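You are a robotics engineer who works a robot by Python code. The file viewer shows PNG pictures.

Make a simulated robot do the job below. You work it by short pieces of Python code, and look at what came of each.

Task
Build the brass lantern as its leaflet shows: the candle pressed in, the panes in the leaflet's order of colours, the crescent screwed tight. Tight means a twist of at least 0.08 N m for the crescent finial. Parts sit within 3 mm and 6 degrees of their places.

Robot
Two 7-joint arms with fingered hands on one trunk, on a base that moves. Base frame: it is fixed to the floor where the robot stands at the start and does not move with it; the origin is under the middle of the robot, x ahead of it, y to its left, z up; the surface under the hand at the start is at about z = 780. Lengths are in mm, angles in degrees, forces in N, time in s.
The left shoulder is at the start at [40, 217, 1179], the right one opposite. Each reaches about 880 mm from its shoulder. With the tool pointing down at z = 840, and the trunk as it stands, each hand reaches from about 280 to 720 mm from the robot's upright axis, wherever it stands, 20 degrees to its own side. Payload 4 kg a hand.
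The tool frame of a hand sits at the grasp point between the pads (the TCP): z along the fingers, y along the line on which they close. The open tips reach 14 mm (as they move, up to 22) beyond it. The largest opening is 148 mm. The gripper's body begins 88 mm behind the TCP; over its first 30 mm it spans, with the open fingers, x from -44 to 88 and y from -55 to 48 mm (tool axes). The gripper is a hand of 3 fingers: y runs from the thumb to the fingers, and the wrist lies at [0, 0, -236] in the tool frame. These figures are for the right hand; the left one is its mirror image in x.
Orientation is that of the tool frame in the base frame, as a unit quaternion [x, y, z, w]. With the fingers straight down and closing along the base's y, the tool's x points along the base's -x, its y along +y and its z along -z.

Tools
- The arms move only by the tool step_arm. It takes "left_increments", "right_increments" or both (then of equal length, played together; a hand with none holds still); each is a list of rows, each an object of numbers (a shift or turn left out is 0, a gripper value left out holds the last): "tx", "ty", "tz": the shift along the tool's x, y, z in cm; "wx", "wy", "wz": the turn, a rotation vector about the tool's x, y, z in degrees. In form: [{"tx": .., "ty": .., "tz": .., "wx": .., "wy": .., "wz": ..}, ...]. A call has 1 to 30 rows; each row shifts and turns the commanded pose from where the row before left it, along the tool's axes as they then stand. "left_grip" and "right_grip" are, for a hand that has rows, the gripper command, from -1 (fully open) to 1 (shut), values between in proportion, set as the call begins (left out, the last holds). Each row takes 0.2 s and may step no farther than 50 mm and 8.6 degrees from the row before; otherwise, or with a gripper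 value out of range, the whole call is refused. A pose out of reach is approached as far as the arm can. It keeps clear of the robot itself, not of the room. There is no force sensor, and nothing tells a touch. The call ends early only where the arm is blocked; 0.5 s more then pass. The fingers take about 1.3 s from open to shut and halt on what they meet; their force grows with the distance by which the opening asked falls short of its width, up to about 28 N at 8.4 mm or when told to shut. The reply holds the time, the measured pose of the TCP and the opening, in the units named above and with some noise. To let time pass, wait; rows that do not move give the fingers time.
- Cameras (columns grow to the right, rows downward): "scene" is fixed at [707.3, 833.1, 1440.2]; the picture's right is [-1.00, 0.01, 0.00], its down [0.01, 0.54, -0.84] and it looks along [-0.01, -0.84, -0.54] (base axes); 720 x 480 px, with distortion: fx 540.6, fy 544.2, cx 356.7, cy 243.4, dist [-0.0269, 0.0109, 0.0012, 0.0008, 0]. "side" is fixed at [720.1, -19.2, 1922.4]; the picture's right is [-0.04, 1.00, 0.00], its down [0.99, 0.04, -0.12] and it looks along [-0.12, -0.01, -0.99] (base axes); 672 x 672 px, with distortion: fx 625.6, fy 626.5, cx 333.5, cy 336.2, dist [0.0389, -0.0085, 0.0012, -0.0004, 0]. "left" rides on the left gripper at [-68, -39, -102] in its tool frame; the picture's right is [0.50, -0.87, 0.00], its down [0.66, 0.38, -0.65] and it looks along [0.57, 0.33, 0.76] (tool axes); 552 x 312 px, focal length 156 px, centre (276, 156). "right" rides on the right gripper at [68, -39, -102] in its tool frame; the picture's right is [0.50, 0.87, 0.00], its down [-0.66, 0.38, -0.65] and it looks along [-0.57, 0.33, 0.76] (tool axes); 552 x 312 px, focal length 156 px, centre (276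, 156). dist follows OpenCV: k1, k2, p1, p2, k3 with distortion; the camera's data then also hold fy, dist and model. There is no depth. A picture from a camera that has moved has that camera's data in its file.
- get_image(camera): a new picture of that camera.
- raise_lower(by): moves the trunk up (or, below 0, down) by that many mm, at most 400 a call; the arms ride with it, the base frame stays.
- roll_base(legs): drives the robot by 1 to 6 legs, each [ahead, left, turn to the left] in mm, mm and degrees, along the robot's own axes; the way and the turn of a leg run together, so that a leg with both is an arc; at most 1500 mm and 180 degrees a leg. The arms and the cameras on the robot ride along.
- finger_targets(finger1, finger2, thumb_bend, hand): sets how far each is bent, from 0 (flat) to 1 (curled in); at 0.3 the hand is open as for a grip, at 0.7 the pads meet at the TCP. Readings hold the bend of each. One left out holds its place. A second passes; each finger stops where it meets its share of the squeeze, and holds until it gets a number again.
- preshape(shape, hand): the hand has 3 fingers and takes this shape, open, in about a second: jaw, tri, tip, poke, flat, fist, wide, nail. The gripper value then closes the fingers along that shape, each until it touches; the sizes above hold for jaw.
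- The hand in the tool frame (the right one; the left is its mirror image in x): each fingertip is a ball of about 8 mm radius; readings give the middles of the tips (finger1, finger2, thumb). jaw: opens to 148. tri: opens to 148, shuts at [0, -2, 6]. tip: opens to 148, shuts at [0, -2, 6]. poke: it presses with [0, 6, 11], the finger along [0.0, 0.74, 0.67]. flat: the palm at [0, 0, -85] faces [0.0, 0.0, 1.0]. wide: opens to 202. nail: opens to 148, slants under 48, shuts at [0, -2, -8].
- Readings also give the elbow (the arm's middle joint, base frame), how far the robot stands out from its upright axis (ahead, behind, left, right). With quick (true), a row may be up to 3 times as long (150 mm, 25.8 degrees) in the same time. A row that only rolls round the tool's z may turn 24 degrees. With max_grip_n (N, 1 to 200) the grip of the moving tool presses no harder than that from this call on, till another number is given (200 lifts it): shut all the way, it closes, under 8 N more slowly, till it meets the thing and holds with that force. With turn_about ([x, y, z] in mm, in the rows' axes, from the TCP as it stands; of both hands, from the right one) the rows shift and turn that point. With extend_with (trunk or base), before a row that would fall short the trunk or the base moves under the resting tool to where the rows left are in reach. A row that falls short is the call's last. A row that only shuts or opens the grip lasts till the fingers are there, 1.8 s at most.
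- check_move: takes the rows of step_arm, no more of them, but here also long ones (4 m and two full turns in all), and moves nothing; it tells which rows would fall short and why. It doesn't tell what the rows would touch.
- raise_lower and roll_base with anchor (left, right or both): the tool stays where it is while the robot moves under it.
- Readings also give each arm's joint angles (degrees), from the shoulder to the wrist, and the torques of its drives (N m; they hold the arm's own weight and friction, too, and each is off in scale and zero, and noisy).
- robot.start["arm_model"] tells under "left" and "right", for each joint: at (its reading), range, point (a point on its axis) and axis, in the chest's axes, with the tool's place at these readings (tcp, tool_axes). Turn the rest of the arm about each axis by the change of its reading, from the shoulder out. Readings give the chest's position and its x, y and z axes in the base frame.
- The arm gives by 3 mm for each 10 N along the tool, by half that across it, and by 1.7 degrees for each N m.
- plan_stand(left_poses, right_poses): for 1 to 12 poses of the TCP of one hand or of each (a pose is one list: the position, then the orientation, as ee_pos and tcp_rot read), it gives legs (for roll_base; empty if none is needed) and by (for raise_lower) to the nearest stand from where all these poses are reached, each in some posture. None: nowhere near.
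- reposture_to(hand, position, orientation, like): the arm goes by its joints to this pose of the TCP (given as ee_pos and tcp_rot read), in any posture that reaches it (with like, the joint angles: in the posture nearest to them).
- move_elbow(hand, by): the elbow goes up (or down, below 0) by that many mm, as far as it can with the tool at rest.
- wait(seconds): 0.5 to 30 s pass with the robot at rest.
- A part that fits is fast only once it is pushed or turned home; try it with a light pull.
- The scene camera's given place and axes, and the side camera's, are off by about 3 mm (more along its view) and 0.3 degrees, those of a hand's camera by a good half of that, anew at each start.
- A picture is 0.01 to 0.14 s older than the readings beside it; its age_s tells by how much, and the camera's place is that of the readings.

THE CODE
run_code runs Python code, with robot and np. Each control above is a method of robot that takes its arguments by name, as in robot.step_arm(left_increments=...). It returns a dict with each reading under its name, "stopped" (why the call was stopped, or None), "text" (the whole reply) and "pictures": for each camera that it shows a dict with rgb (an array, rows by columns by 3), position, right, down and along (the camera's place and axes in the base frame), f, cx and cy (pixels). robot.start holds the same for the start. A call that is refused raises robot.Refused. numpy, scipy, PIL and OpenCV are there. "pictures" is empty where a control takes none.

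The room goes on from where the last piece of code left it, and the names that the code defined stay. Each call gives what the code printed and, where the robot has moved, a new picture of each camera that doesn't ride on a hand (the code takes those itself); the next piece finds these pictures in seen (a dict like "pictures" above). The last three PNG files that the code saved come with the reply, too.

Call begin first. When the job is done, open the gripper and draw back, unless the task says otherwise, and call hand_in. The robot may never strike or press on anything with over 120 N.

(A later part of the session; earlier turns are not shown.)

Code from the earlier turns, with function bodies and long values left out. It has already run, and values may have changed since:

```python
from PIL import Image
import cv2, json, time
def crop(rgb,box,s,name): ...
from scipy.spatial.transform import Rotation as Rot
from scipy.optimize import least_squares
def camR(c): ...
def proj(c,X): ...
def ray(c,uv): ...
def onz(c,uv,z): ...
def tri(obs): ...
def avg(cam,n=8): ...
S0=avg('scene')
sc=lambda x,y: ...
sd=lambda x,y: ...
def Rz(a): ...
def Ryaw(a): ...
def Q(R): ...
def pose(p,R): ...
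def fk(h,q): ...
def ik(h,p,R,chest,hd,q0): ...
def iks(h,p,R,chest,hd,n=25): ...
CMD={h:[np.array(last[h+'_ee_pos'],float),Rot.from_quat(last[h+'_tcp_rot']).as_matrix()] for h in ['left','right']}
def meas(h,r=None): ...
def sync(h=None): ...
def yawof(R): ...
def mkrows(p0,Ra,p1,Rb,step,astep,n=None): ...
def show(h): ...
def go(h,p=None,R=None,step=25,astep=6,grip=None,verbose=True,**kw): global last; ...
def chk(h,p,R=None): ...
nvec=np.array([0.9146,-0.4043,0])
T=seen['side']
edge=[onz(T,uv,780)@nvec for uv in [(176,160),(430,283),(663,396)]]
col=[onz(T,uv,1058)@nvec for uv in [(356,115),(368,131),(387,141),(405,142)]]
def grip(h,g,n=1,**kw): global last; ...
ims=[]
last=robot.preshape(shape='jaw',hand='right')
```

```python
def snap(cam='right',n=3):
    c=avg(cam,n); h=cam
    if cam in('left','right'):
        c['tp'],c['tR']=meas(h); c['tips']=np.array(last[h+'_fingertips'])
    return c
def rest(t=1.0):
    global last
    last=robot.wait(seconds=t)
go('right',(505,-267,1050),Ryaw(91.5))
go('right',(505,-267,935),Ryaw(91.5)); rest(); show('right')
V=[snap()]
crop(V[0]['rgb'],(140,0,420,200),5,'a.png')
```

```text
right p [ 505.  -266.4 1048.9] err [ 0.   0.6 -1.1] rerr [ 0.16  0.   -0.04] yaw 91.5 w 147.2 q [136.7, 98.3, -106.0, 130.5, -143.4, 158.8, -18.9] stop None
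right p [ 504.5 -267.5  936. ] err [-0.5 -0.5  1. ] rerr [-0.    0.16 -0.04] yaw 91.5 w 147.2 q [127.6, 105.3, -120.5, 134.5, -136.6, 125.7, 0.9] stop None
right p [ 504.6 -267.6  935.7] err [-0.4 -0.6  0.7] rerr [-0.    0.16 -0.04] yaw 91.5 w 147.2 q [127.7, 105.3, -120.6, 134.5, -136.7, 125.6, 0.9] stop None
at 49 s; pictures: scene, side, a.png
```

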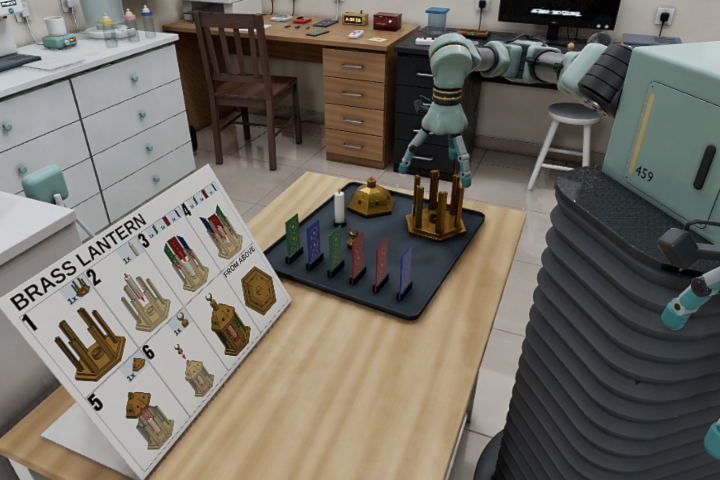

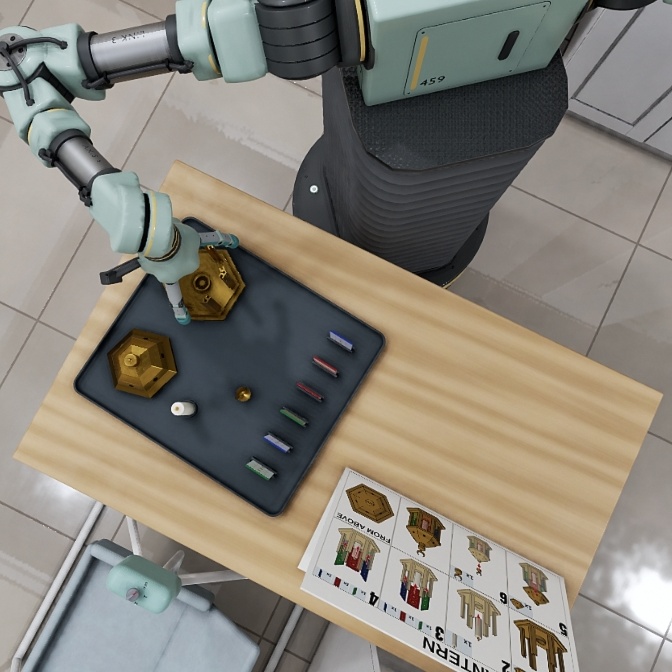

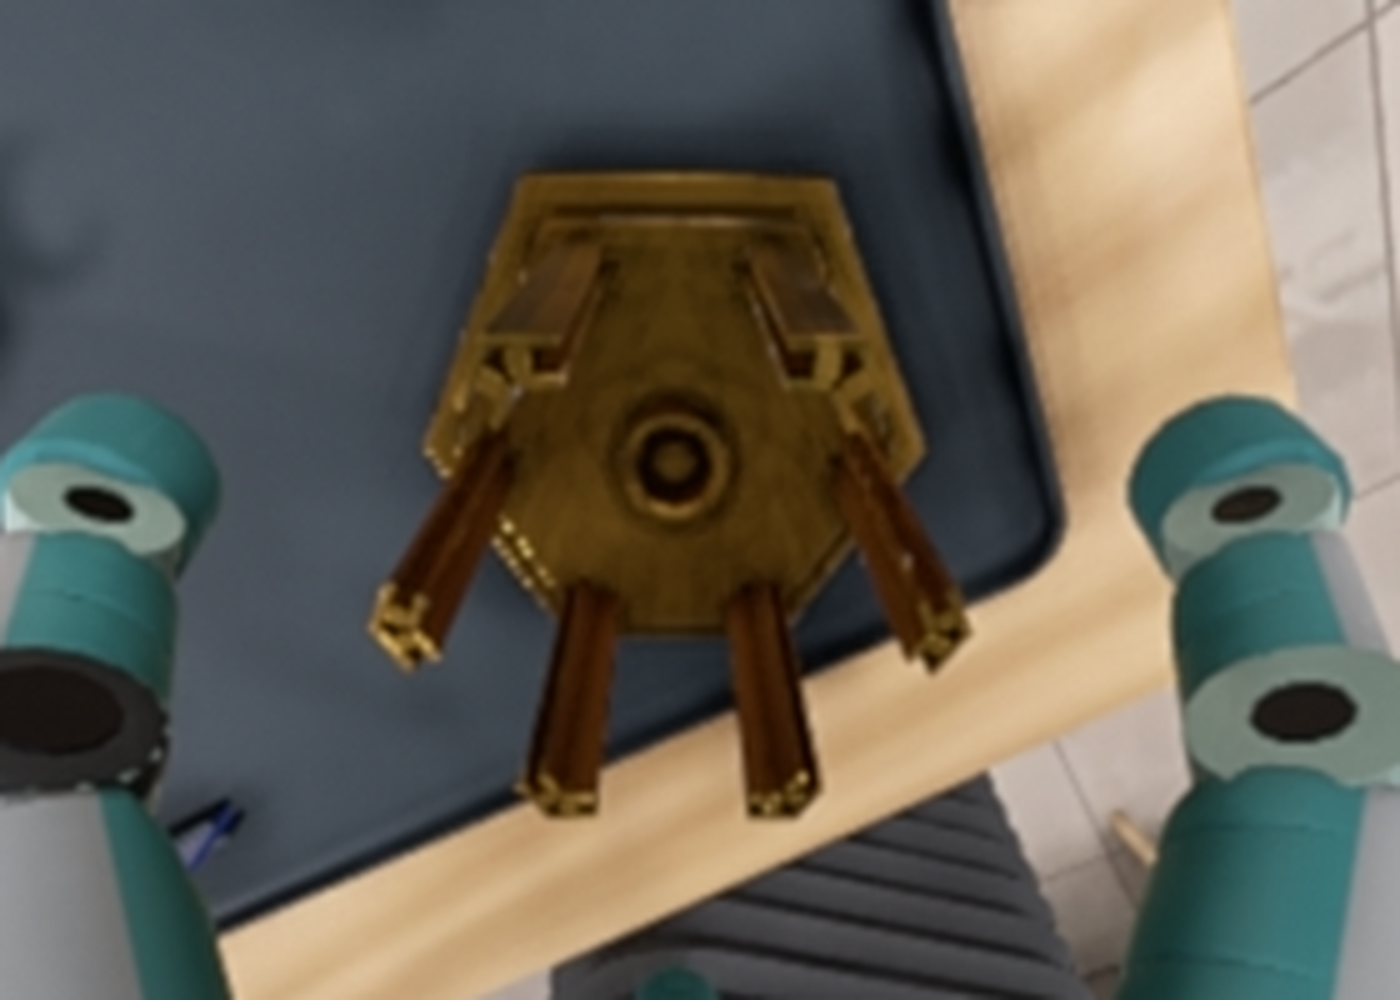

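```python
V=[]
for y in [31.5,91.5,151.5,211.5]:
    go('right',(505,-267,935),Ryaw(y),astep=12 if False else 8,verbose=False); rest(); V.append(snap())
    go('right',(505,-267,880),step=12,verbose=False); rest(); show('right'); V.append(snap())
    go('right',(505,-267,935),step=15,verbose=False)
def ortho(c,cx,cy,z,half,s):
    n=int(2*half*s); g=(np.arange(n)+.5)/s-half
    Y,X=np.meshgrid(cy+g,cx+g)   # right=+y, down=+x
    uv=proj(c,np.stack([X.ravel(),Y.ravel(),np.full(X.size,z)],1)).astype(np.float32)-0.5
    return cv2.remap(c['rgb'],uv[:,0].reshape(n,n),uv[:,1].reshape(n,n),cv2.INTER_CUBIC)
ims=[ortho(v,505,-267,899,70,5) for v in V[1::2]]
Image.fromarray(np.vstack([np.hstack(ims[:2]),np.hstack(ims[2:])])).save('a.png')
crop(V[3]['rgb'],(176,20,376,230),6,'b.png')
```

```text
right p [ 504.7 -267.3  881. ] err [-0.3 -0.3  1. ] rerr [-0.14  0.08  0.08] yaw 31.6 w 147.2 q [116.7, 104.2, -123.9, 133.4, -134.5, 107.7, 70.4] stop None
right p [ 503.  -267.2  879.7] err [-2.  -0.2 -0.3] rerr [-0.16 -0.   -0.2 ] yaw 91.3 w 147.2 q [108.6, 102.8, -119.0, 133.4, -132.7, 102.6, 13.9] stop None
right p [ 503.4 -267.3  882.6] err [-1.6 -0.3  2.6] rerr [-0.36 -0.03 -0.21] yaw 151.3 w 147.2 q [94.5, 101.6, -107.8, 133.3, -129.8, 97.3, -43.2] stop None
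right p [ 506.1 -267.1  881.3] err [ 1.1 -0.1  1.3] rerr [-0.39  0.13 -0.07] yaw -148.6 w 147.2 q [83.7, 100.9, -98.0, 133.4, -127.7, 94.8, -101.6] stop None
at 77 s; pictures: scene, side, a.png, b.png
```

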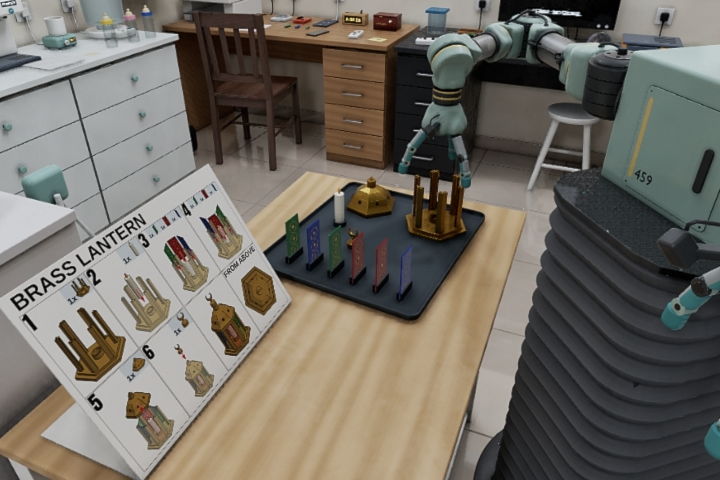

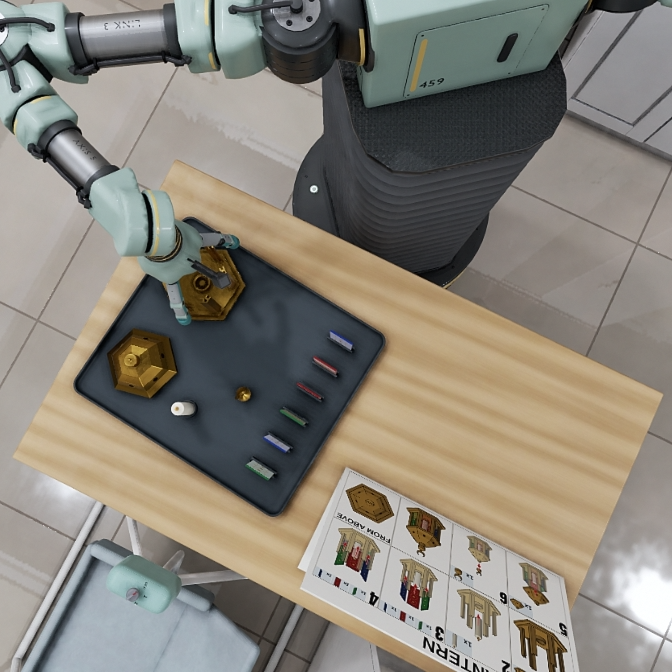

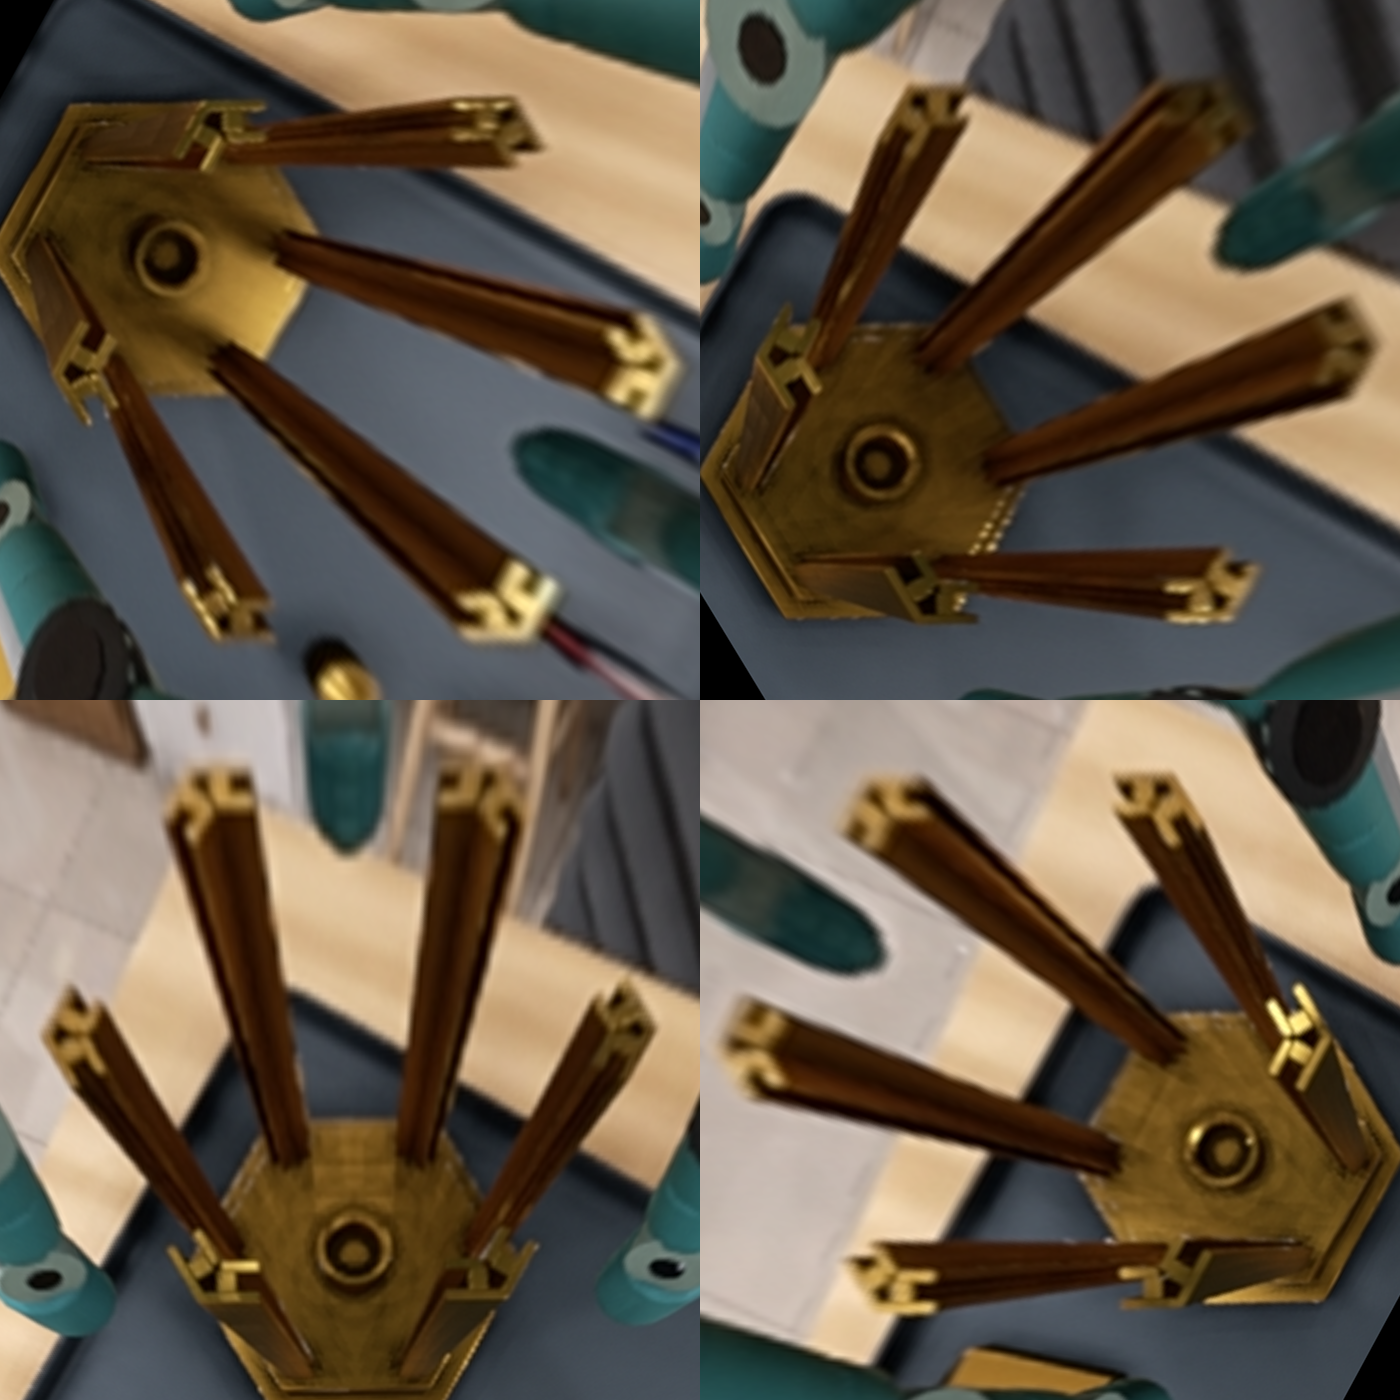

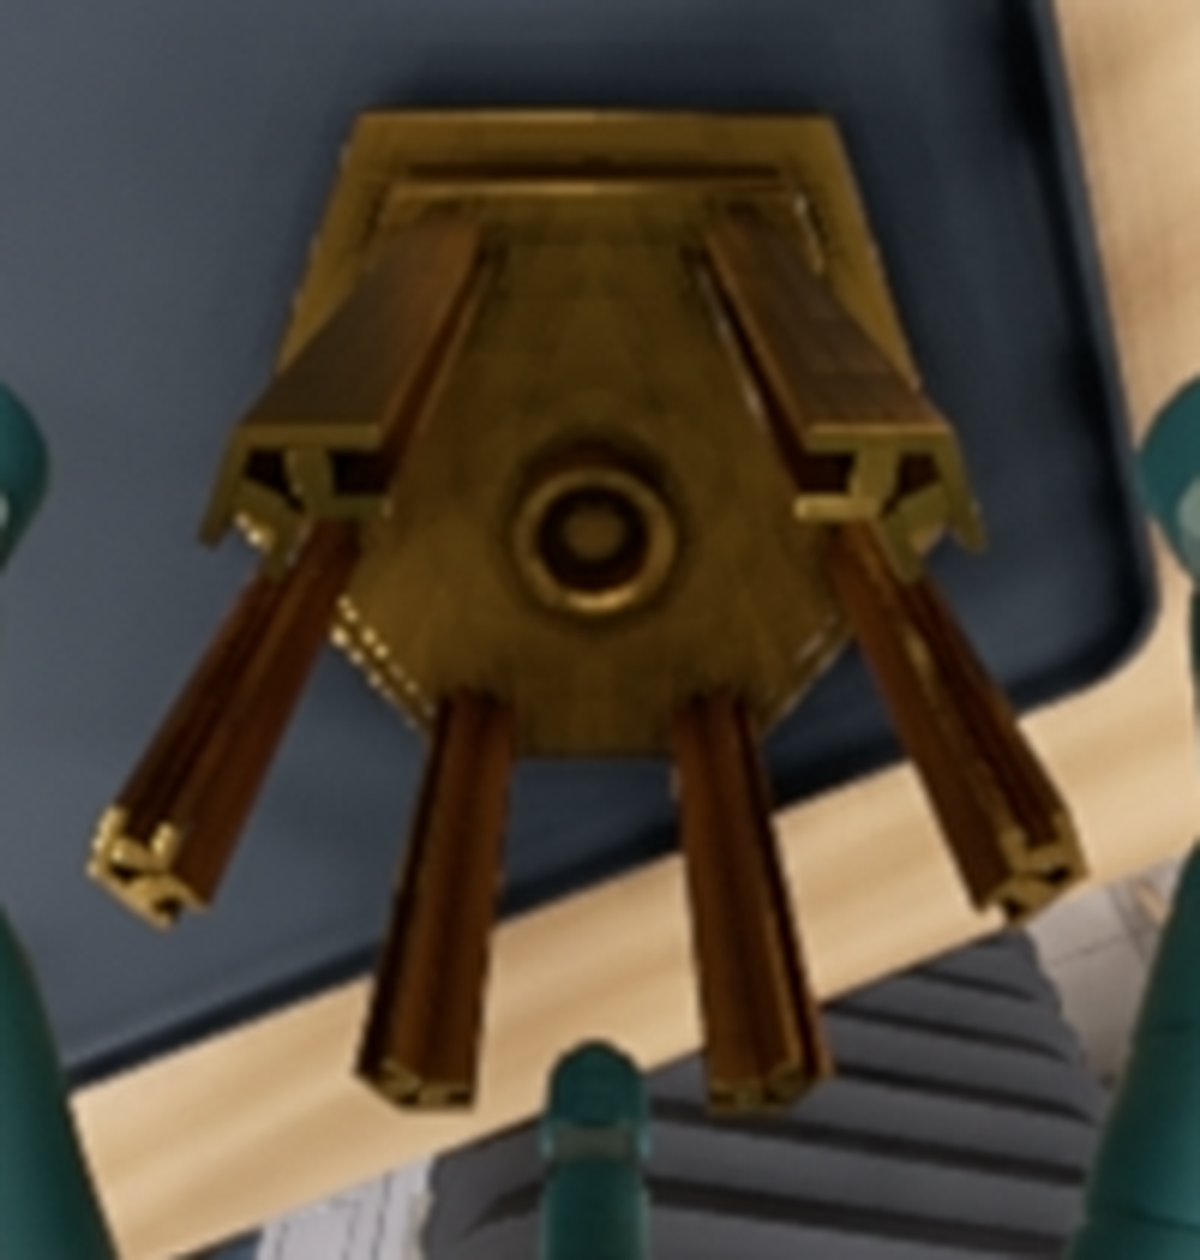

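```python
from PIL import ImageDraw
def gam(rgb,g=0.7): return (255*(rgb/255.)**g).astype(np.uint8)
def zoom(c,box,s,pts=None,lines=None,g=0.75,grid=0):
    im=Image.fromarray(gam(c['rgb'],g)).crop(box); im=im.resize((int(im.width*s),int(im.height*s)),Image.BICUBIC)
    d=ImageDraw.Draw(im); o=np.array(box[:2])
    if lines is not None:
        for L in lines:
            col=(0,255,255)
            if isinstance(L,tuple): L,col=L
            uv=(proj(c,L)-o)*s; d.line([tuple(u) for u in uv],fill=col,width=1)
    if pts is not None:
        for u in (proj(c,pts)-o)*s: d.ellipse([u[0]-2,u[1]-2,u[0]+2,u[1]+2],fill=(255,0,0))
    return im
def tile(ims,nc,name):
    w=max(i.width for i in ims);h=max(i.height for i in ims);nr=-(-len(ims)//nc)
    o=Image.new('RGB',(w*nc,h*nr))
    for k,i in enumerate(ims): o.paste(i,((k%nc)*w,(k//nc)*h))
    o.save(name)
tile([zoom(V[i],(186,25,366,225),4) for i in (1,3,5,7)],2,'a.png')
tile([zoom(V[i],(206,20,346,170),5) for i in (0,2,4,6)],2,'b.png')
```

```text
at 77 s; pictures: a.png, b.png
```

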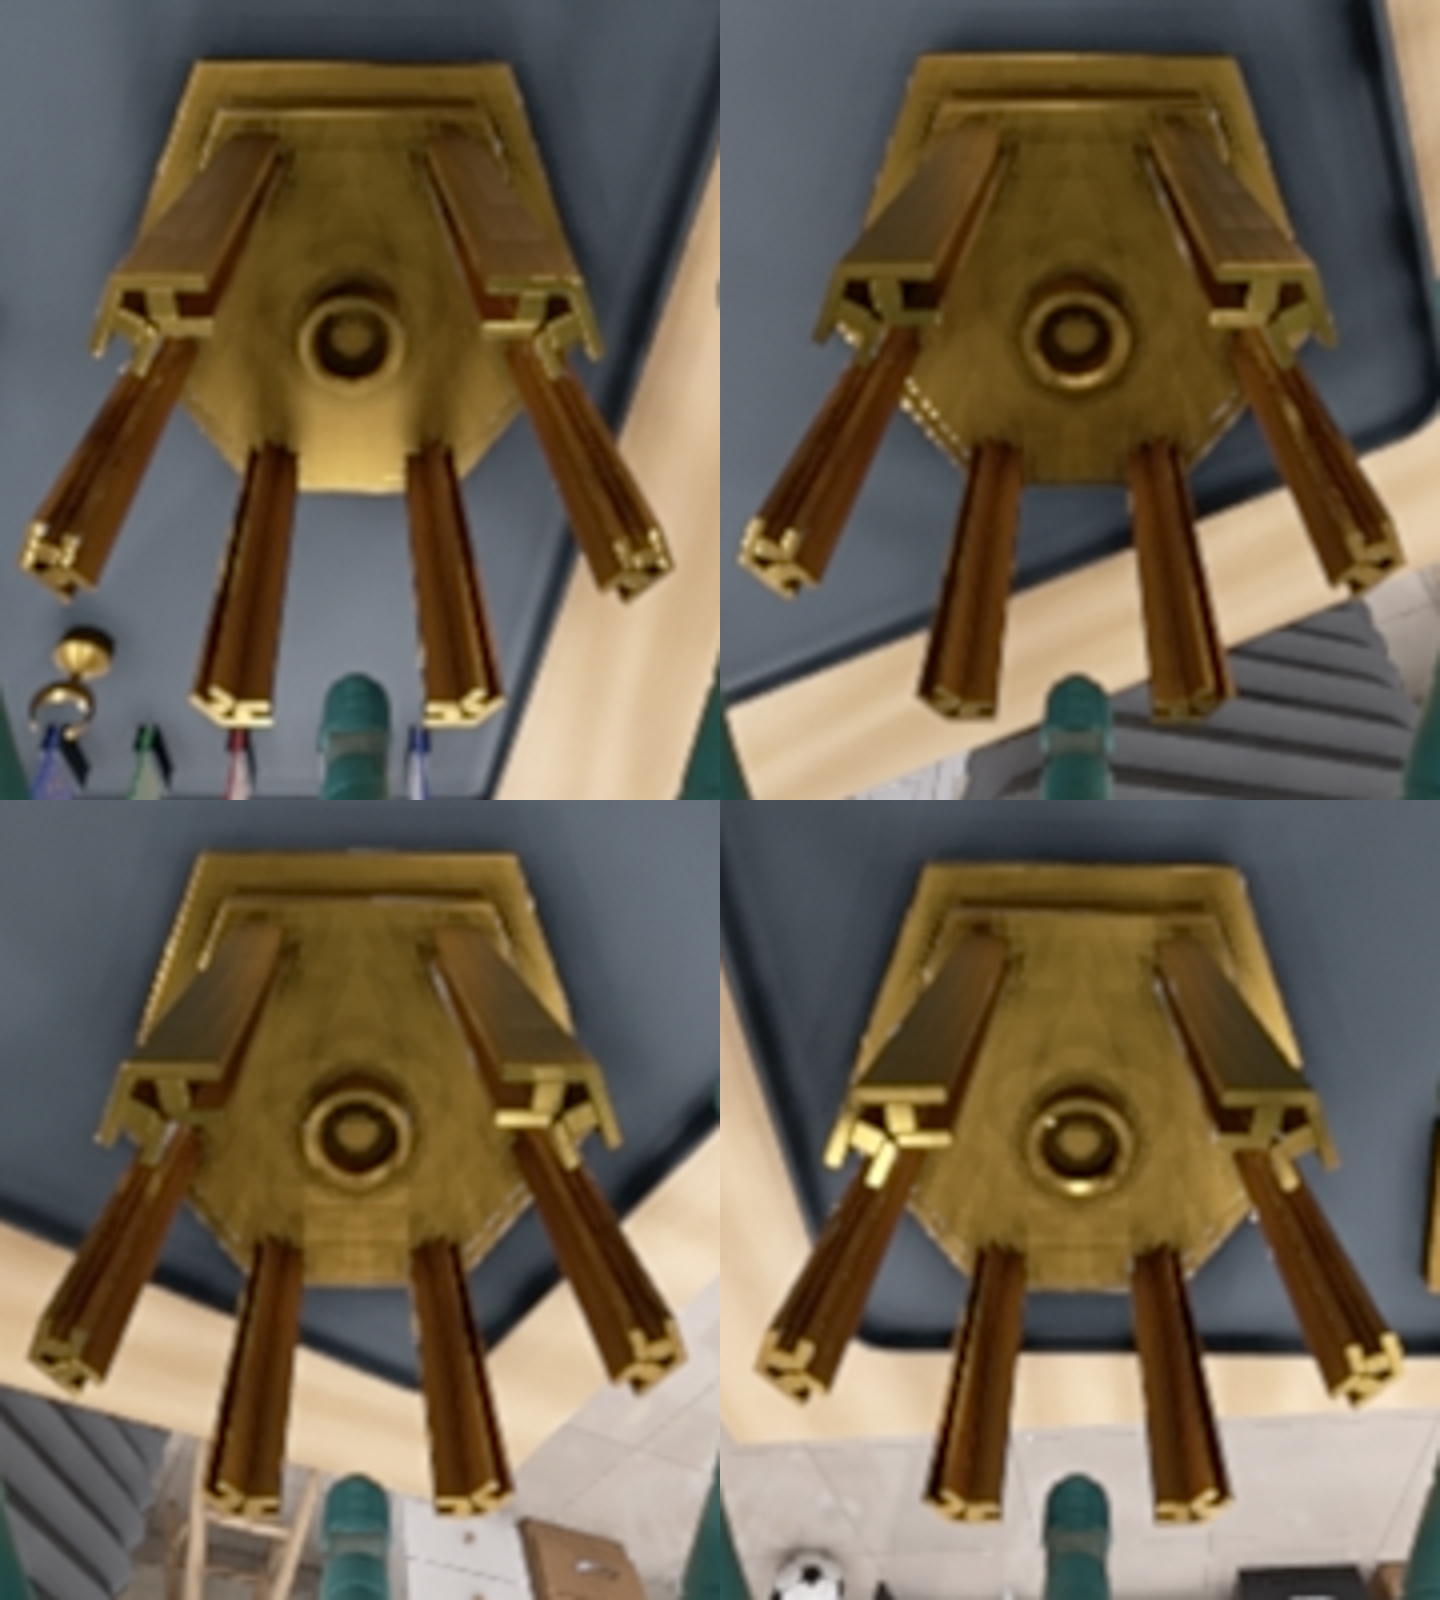

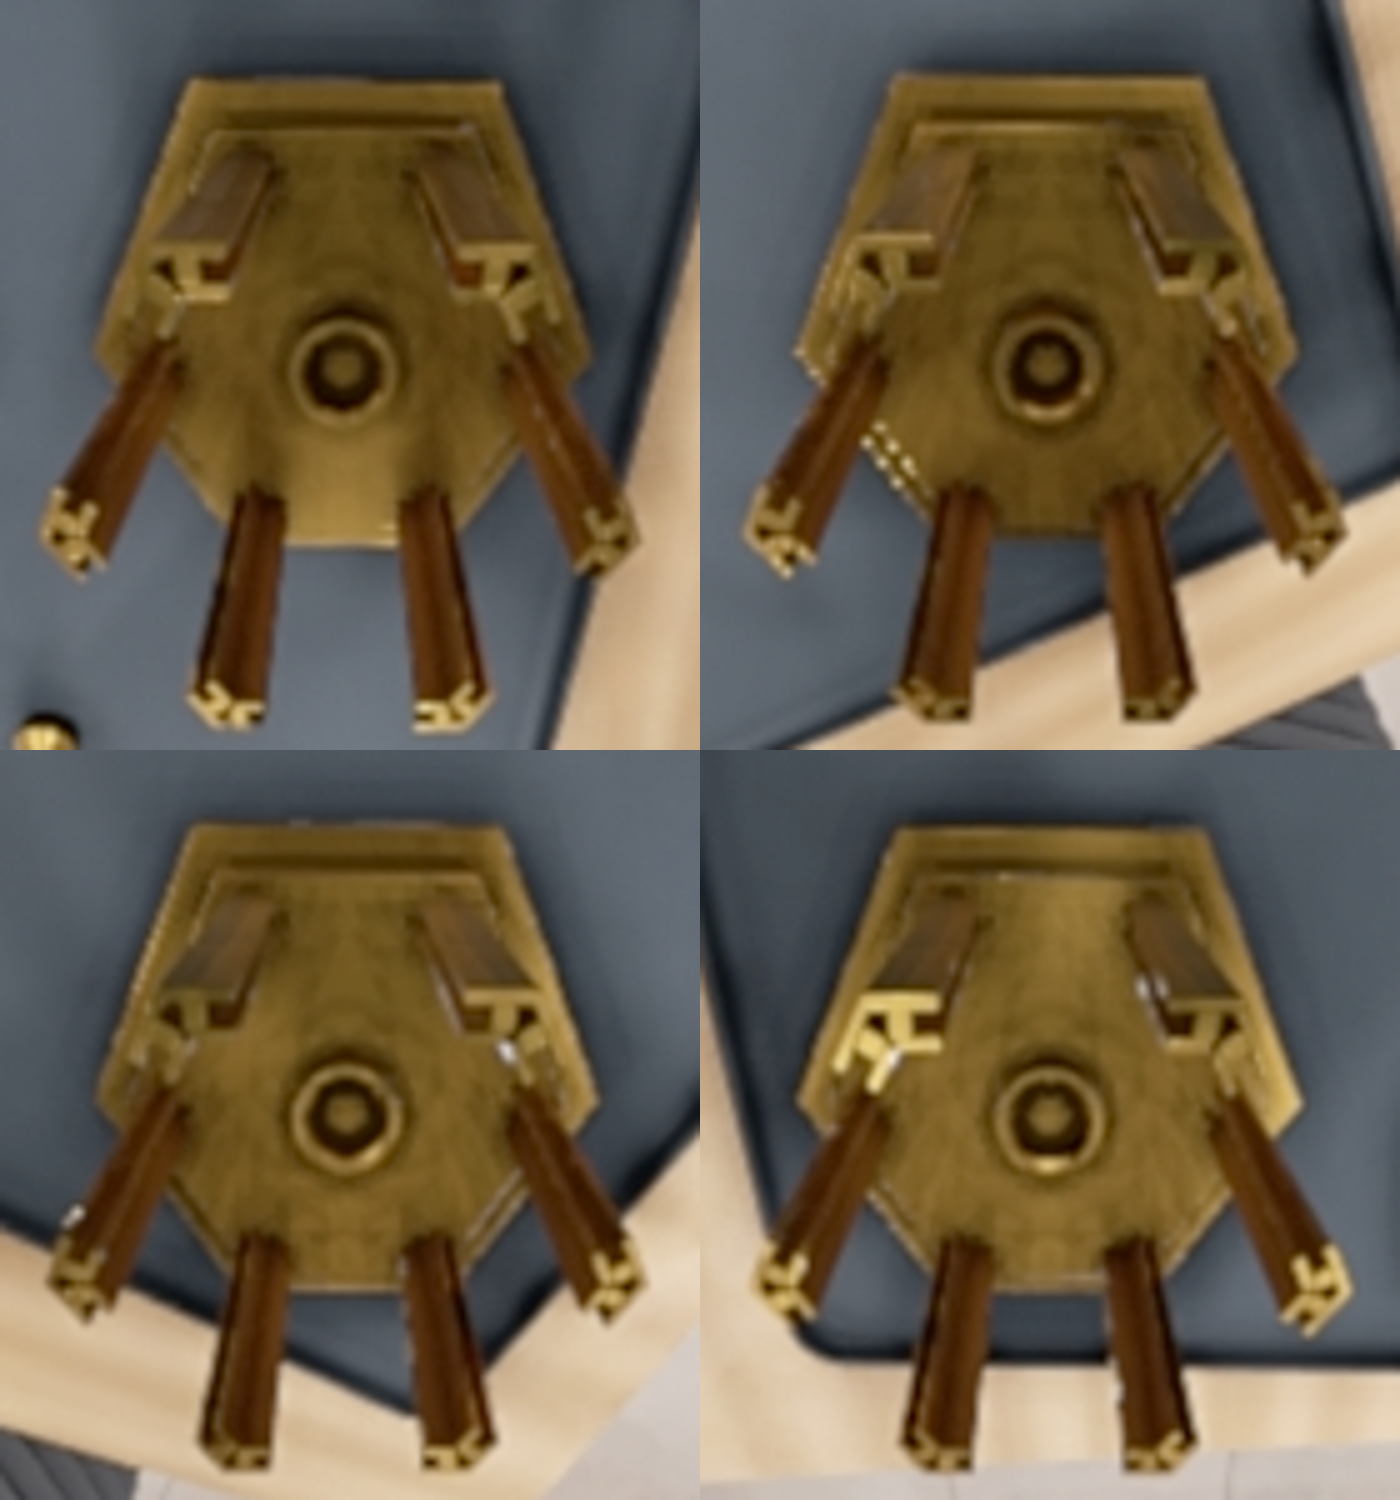

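```python
pk={1:[(115,275),(581,279),(19,567),(675,567),(216,726),(479,726),(197,60),(510,64),None,None,(351,343)],
3:[(838,263),(1313,264),(739,561),(1406,559),(945,719),(1210,719),(918,57),(1237,58),None,None,(1077,339)],
5:[(127,1064),(599,1063),(28,1357),(689,1356),(229,1516),(490,1517),(202,853),(517,853),None,None,(357,1138)],
7:[(848,1088),(1314,1090),(754,1367),(1403,1368),(950,1522),(1210,1524),(927,864),(1241,868),None,None,(1079,1145)],
0:[(153,243),(532,242),(39,535),(641,537),(213,729),(469,729),(191,79),(502,81),(94,355),(595,358),(343,370)],
2:[(856,235),(1240,239),(743,531),(1349,534),(918,721),(1174,721),(893,74),(1204,76),(795,354),(1299,355),(1048,367)],
4:[(161,991),(542,988),(46,1282),(648,1283),(222,1471),(474,1471),(193,824),(503,826),(97,1101),(601,1102),(348,1117)],
6:[(862,992),(1242,995),(752,1285),(1353,1289),(923,1472),(1174,1473),(895,827),(1205,828),(798,1104),(1303,1106),(1051,1118)]}
OBS=[]
for i,L in pk.items():
    for j,u in enumerate(L):
        if u is None: continue
        uv=(186+u[0]%720/4,25+u[1]%800/4) if i%2 else (206+u[0]%700/5,20+u[1]%750/5)
        OBS.append((i,j,np.array(uv)))
def corr(c,m,e=None):
    R=camR(c); d=dict(c); d['position']=c['position']+R.T@m[:3]
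    R2=Rot.from_rotvec(np.radians(m[3:6])).as_matrix()@R
    if e is not None: d['position']=d['position']+e
    d['right'],d['down'],d['along']=R2; return d
def pol(r,a): return np.array([r*np.cos(np.radians(a)),r*np.sin(np.radians(a)),0])
def res(x):
    m=x[:6]; cx,cy,a0,Rp,zp,Rb,zb,zc=x[6:14]; E=x[14:].reshape(8,3)
    cs=[corr(V[i],m,E[i]) for i in range(8)]; out=[]
    for i,j,uv in OBS:
        ca=240+60*(i//2)+a0
        if j<6: X=pol(Rp,ca+[30,-30,90,-90,150,-150][j])+[cx,cy,zp]
        elif j<10: X=pol(Rb,ca+[30,-30,90,-90][j-6])+[cx,cy,zb]
        else: X=np.array([cx,cy,zc])
        out+=list((proj(cs[i],X)[0]-uv)/0.3)
    return np.r_[out,m[:3]/2,m[3:]/0.2,E.ravel()/0.35]
s=least_squares(res,np.r_[np.zeros(6),505,-267,1.5,60,902,77,792,815,np.zeros(24)],loss='soft_l1')
print(s.x[:14],np.sqrt(np.mean((s.fun[:2*len(OBS)]*0.3)**2))); print(s.x[14:].reshape(8,3))
print(np.sqrt(np.diag(np.linalg.inv(s.jac.T@s.jac)))[:14])
MR=s.x[:6].copy(); print('mount in tool',V[0]['tR'].T@camR(V[0]).T@MR[:3])
```

```text
[   0.65   -1.27   -1.21   -0.14   -0.      0.01  506.75 -268.32    1.07   59.93  901.35   76.48  794.52  807.1 ] 0.45498915110709864
[[-0.12 -0.44  0.04]
 [ 1.29  0.05 -0.69]
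 [-0.1   0.75 -0.08]
 [-0.55 -0.19 -0.22]
 [-0.26  0.03  0.11]
 [ 0.74 -0.14  0.46]
 [-0.32 -0.01 -0.15]
 [ 0.55  0.22  0.56]]
[0.38 1.75 1.98 0.1  0.14 0.16 0.23 0.19 0.21 0.48 2.73 0.63 3.2  3.12]
mount in tool [ 1.84 -0.31 -0.09]
at 77 s; pictures: none, as the robot has not moved
```

```python
LB=dict(c=np.array([506.75,-268.32]),a=1.07,zt=901.35)
def snapc(cam='right',n=3):
    c=snap(cam,n)
    return corr(c,MR) if cam=='right' else c
go('right',(505,-267,980),Ryaw(150),verbose=False)
go('right',(732,-282,980),Ryaw(150),verbose=False)
VC=[]
for y in [150,60,-30]:
    go('right',(732,-282,915),Ryaw(y),step=15,astep=8,verbose=False); rest(); show('right'); VC.append(snapc())
tile([zoom(v,(176,10,376,150),4) for v in VC],2,'a.png')
```

```text
right p [ 733.6 -281.3  916.6] err [1.6 0.7 1.6] rerr [-0.02  0.36  0.2 ] yaw 150.2 w 147.2 q [75.8, 71.8, -75.4, 83.3, -130.2, 110.4, -70.0] stop None
right p [ 732.5 -281.8  917. ] err [0.5 0.2 2. ] rerr [0.04 0.16 0.1 ] yaw 60.1 w 147.2 q [67.5, 70.8, -63.5, 83.4, -136.1, 115.4, 17.2] stop None
right p [ 732.5 -282.2  917. ] err [ 0.5 -0.2  2. ] rerr [-0.05  0.25  0.09] yaw -29.9 w 147.2 q [58.7, 68.7, -50.0, 83.2, -144.7, 122.8, 102.0] stop None
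at 93 s; pictures: scene, side, a.png
```

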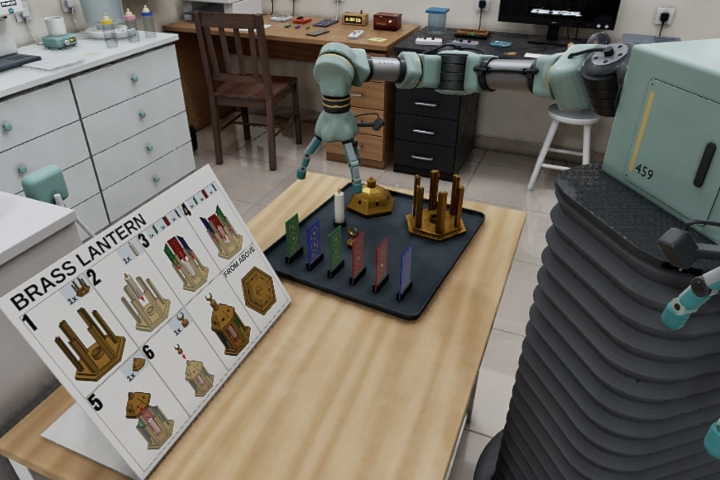

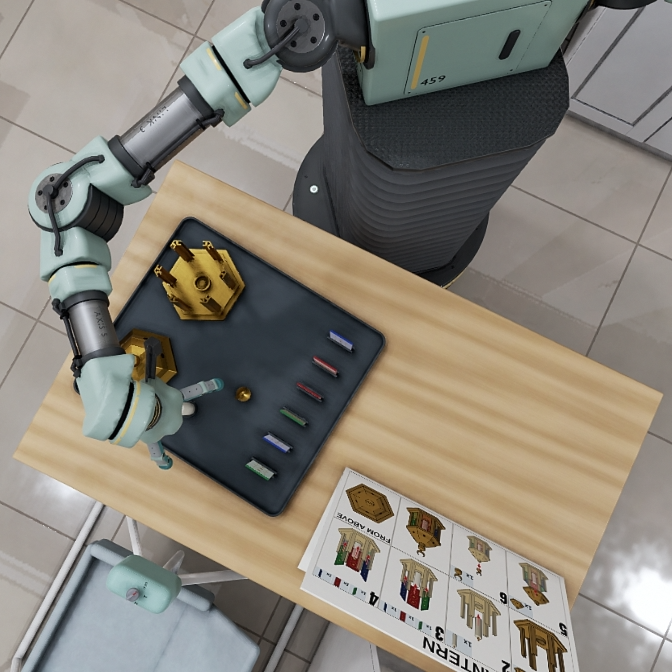

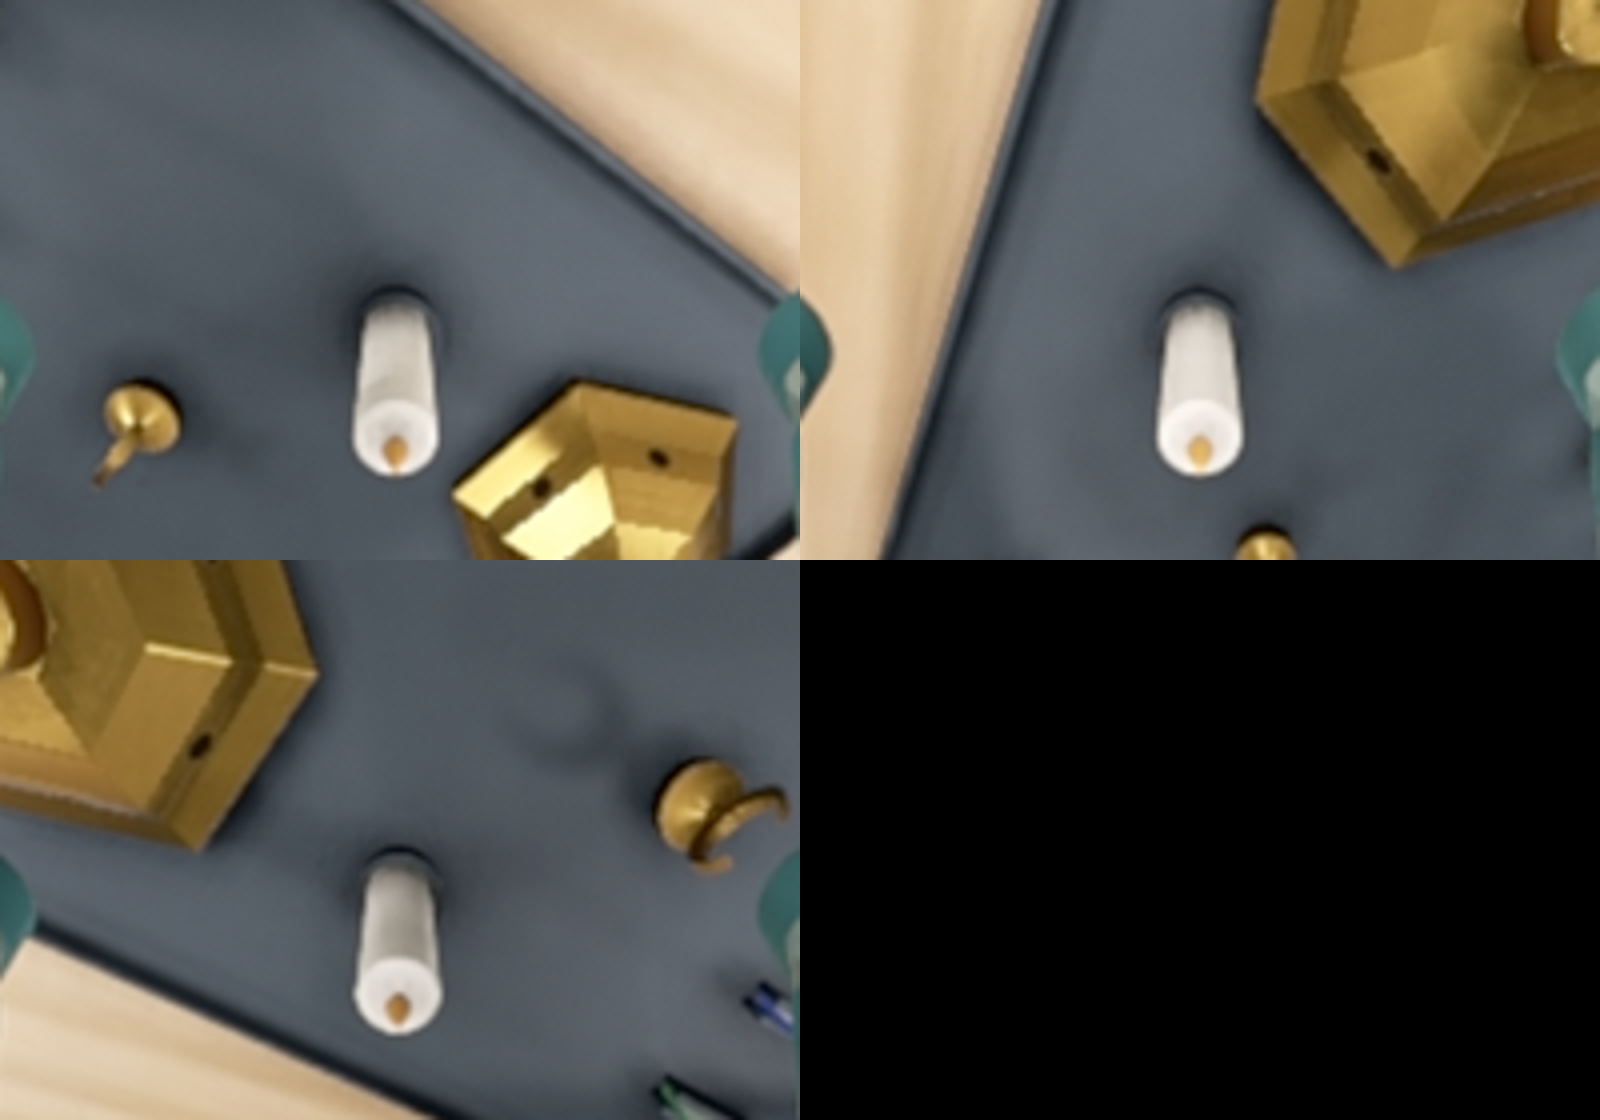

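```python
f=lambda x,y:np.array((176+x%800/4,10+y%560/4))
Xc,r=tri(list(zip(VC,[f(396,438),f(1200,437),f(398,996)]))); print(Xc,r)
print(tri(list(zip(VC,[f(395,473),f(1200,473),f(398,1028)]))))
print('dia',np.linalg.norm(onz(VC[0],f(353,438),Xc[2])-onz(VC[0],f(439,438),Xc[2])))
def circ(c,r,z=None,R=None):
    a=np.linspace(0,2*np.pi,40); P=np.stack([r*np.cos(a),r*np.sin(a),0*a],1)
    if R is not None: P=P@R.T
    c=np.array(c,float); 
    if z is not None: c=np.r_[c[:2],z]
    return P+c
L=[circ(Xc,11),circ(Xc,11,798),circ(Xc,14.5,798),circ(Xc,14.5,788)]
V=[corr(v,MR) for v in V]
L2=[circ(LB['c'],11,810),circ(LB['c'],15,810),circ(LB['c'],15,801)]
tile([zoom(v,(246,70,306,135),10,lines=L) for v in VC[:2]]+[zoom(V[i],(246,75,306,140),10,lines=L2) for i in (5,7)],2,'a.png')
tile([zoom(S0,(325,180,355,232),16,lines=L),zoom(S0,(420,200,450,240),16,lines=L2)],2,'b.png')
```

```text
[ 732.94 -282.47  866.03] [[-0.4, 0.6], [-1.0, -0.1], [-0.3, -0.5]]
(array([ 732.75, -282.25,  883.71]), [[-0.5, 0.7], [-0.9, -0.4], [-0.1, -0.3]])
dia 22.98198541639279
at 93 s; pictures: a.png, b.png
```

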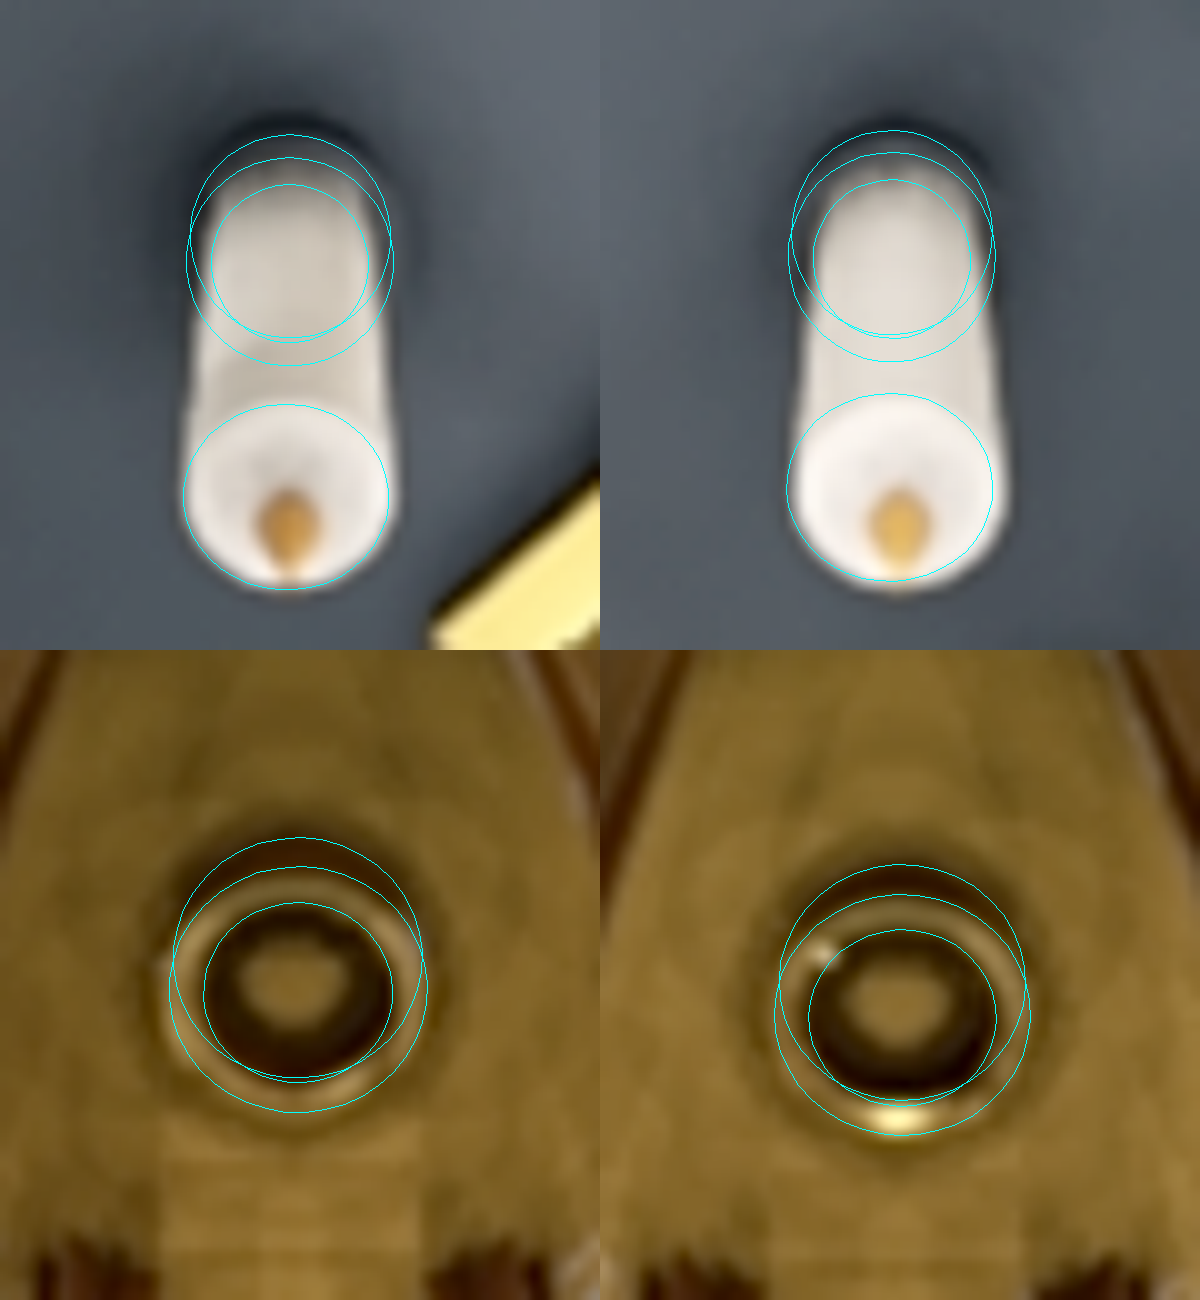

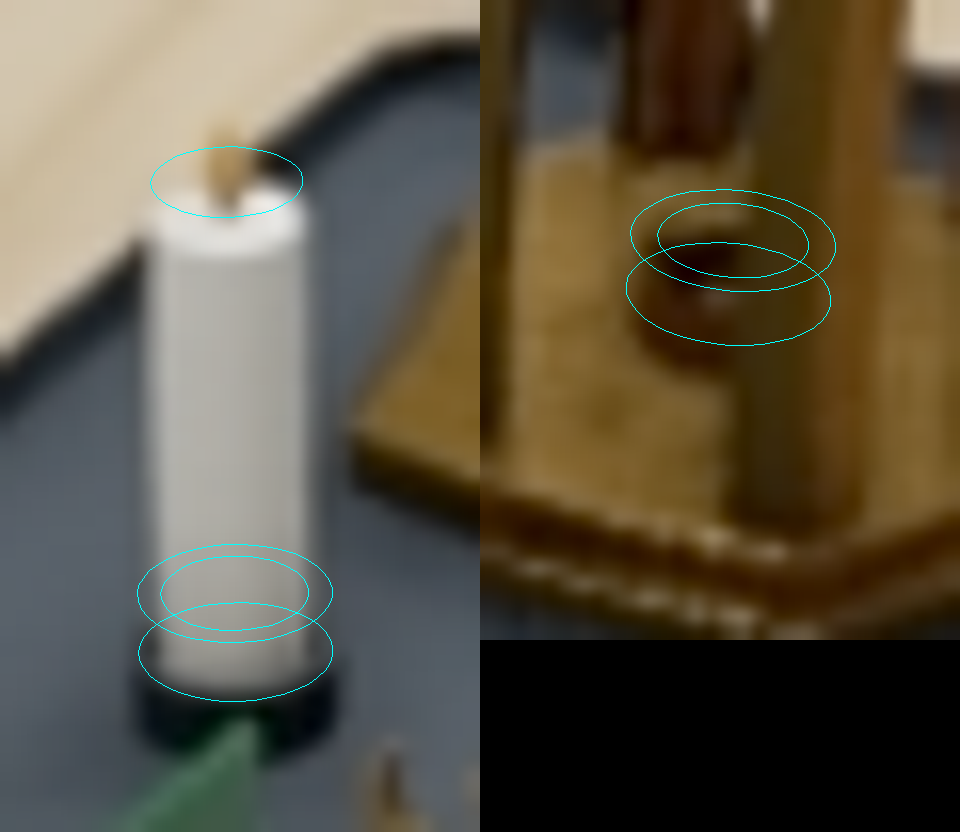

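```python
def servo(h,p,R=None,n=4,tol=0.4,atol=0.2,k=0.9,verbose=True):
    p=np.array(p,float)
    for i in range(n):
        m,M=meas(h); e=p-m
        w=Rot.from_matrix(R@M.T).as_rotvec() if R is not None else np.zeros(3)
        if np.abs(e).max()<tol and np.degrees(np.abs(w).max())<atol: break
        if np.linalg.norm(e)>8: raise RuntimeError('servo error too big %s'%e)
        go(h,CMD[h][0]+k*e,Rot.from_rotvec(k*w).as_matrix()@CMD[h][1],verbose=False); rest(0.5)
    m,M=meas(h)
    if verbose: print('servo',i,'at',m,'off',m-p,'roff',np.degrees(Rot.from_matrix(M@R.T).as_rotvec()) if R is not None else '','cmd-meas',CMD[h][0]-m)
go('right',(732.9,-282.4,915),Ryaw(91.07),astep=8,grip=0.35)
go('right',(732.9,-282.4,858),step=8); rest(0.5)
servo('right',(732.9,-282.4,858),Ryaw(91.07))
c=snapc(); print(last['right_fingertips'])
zoom(c,(176,40,376,220),6,lines=L).save('a.png')
```

```text
right p [ 734.6 -281.6  917.5] err [1.7 0.8 2.5] rerr [-0.4  -0.08  0.06] yaw 91.1 w 47.3 q [71.6, 71.3, -69.3, 83.4, -133.6, 112.8, -12.2] stop None
right p [ 734.1 -282.5  857.5] err [ 1.2 -0.1 -0.5] rerr [-0.32 -0.17  0.06] yaw 91.1 w 47.3 q [63.4, 69.9, -68.1, 81.4, -130.8, 103.0, -8.1] stop None
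servo 3 at [ 733.9 -282.   857.7] off [ 1.   0.4 -0.3] roff [ 0.25 -0.4   0.06] cmd-meas [-1.63 -0.04 -0.6 ]
[[27.1, 15.8, 6.7], [-27.8, 15.8, 5.1], [0.9, -33.4, 5.8]]
at 104 s; pictures: scene, side, a.png
```

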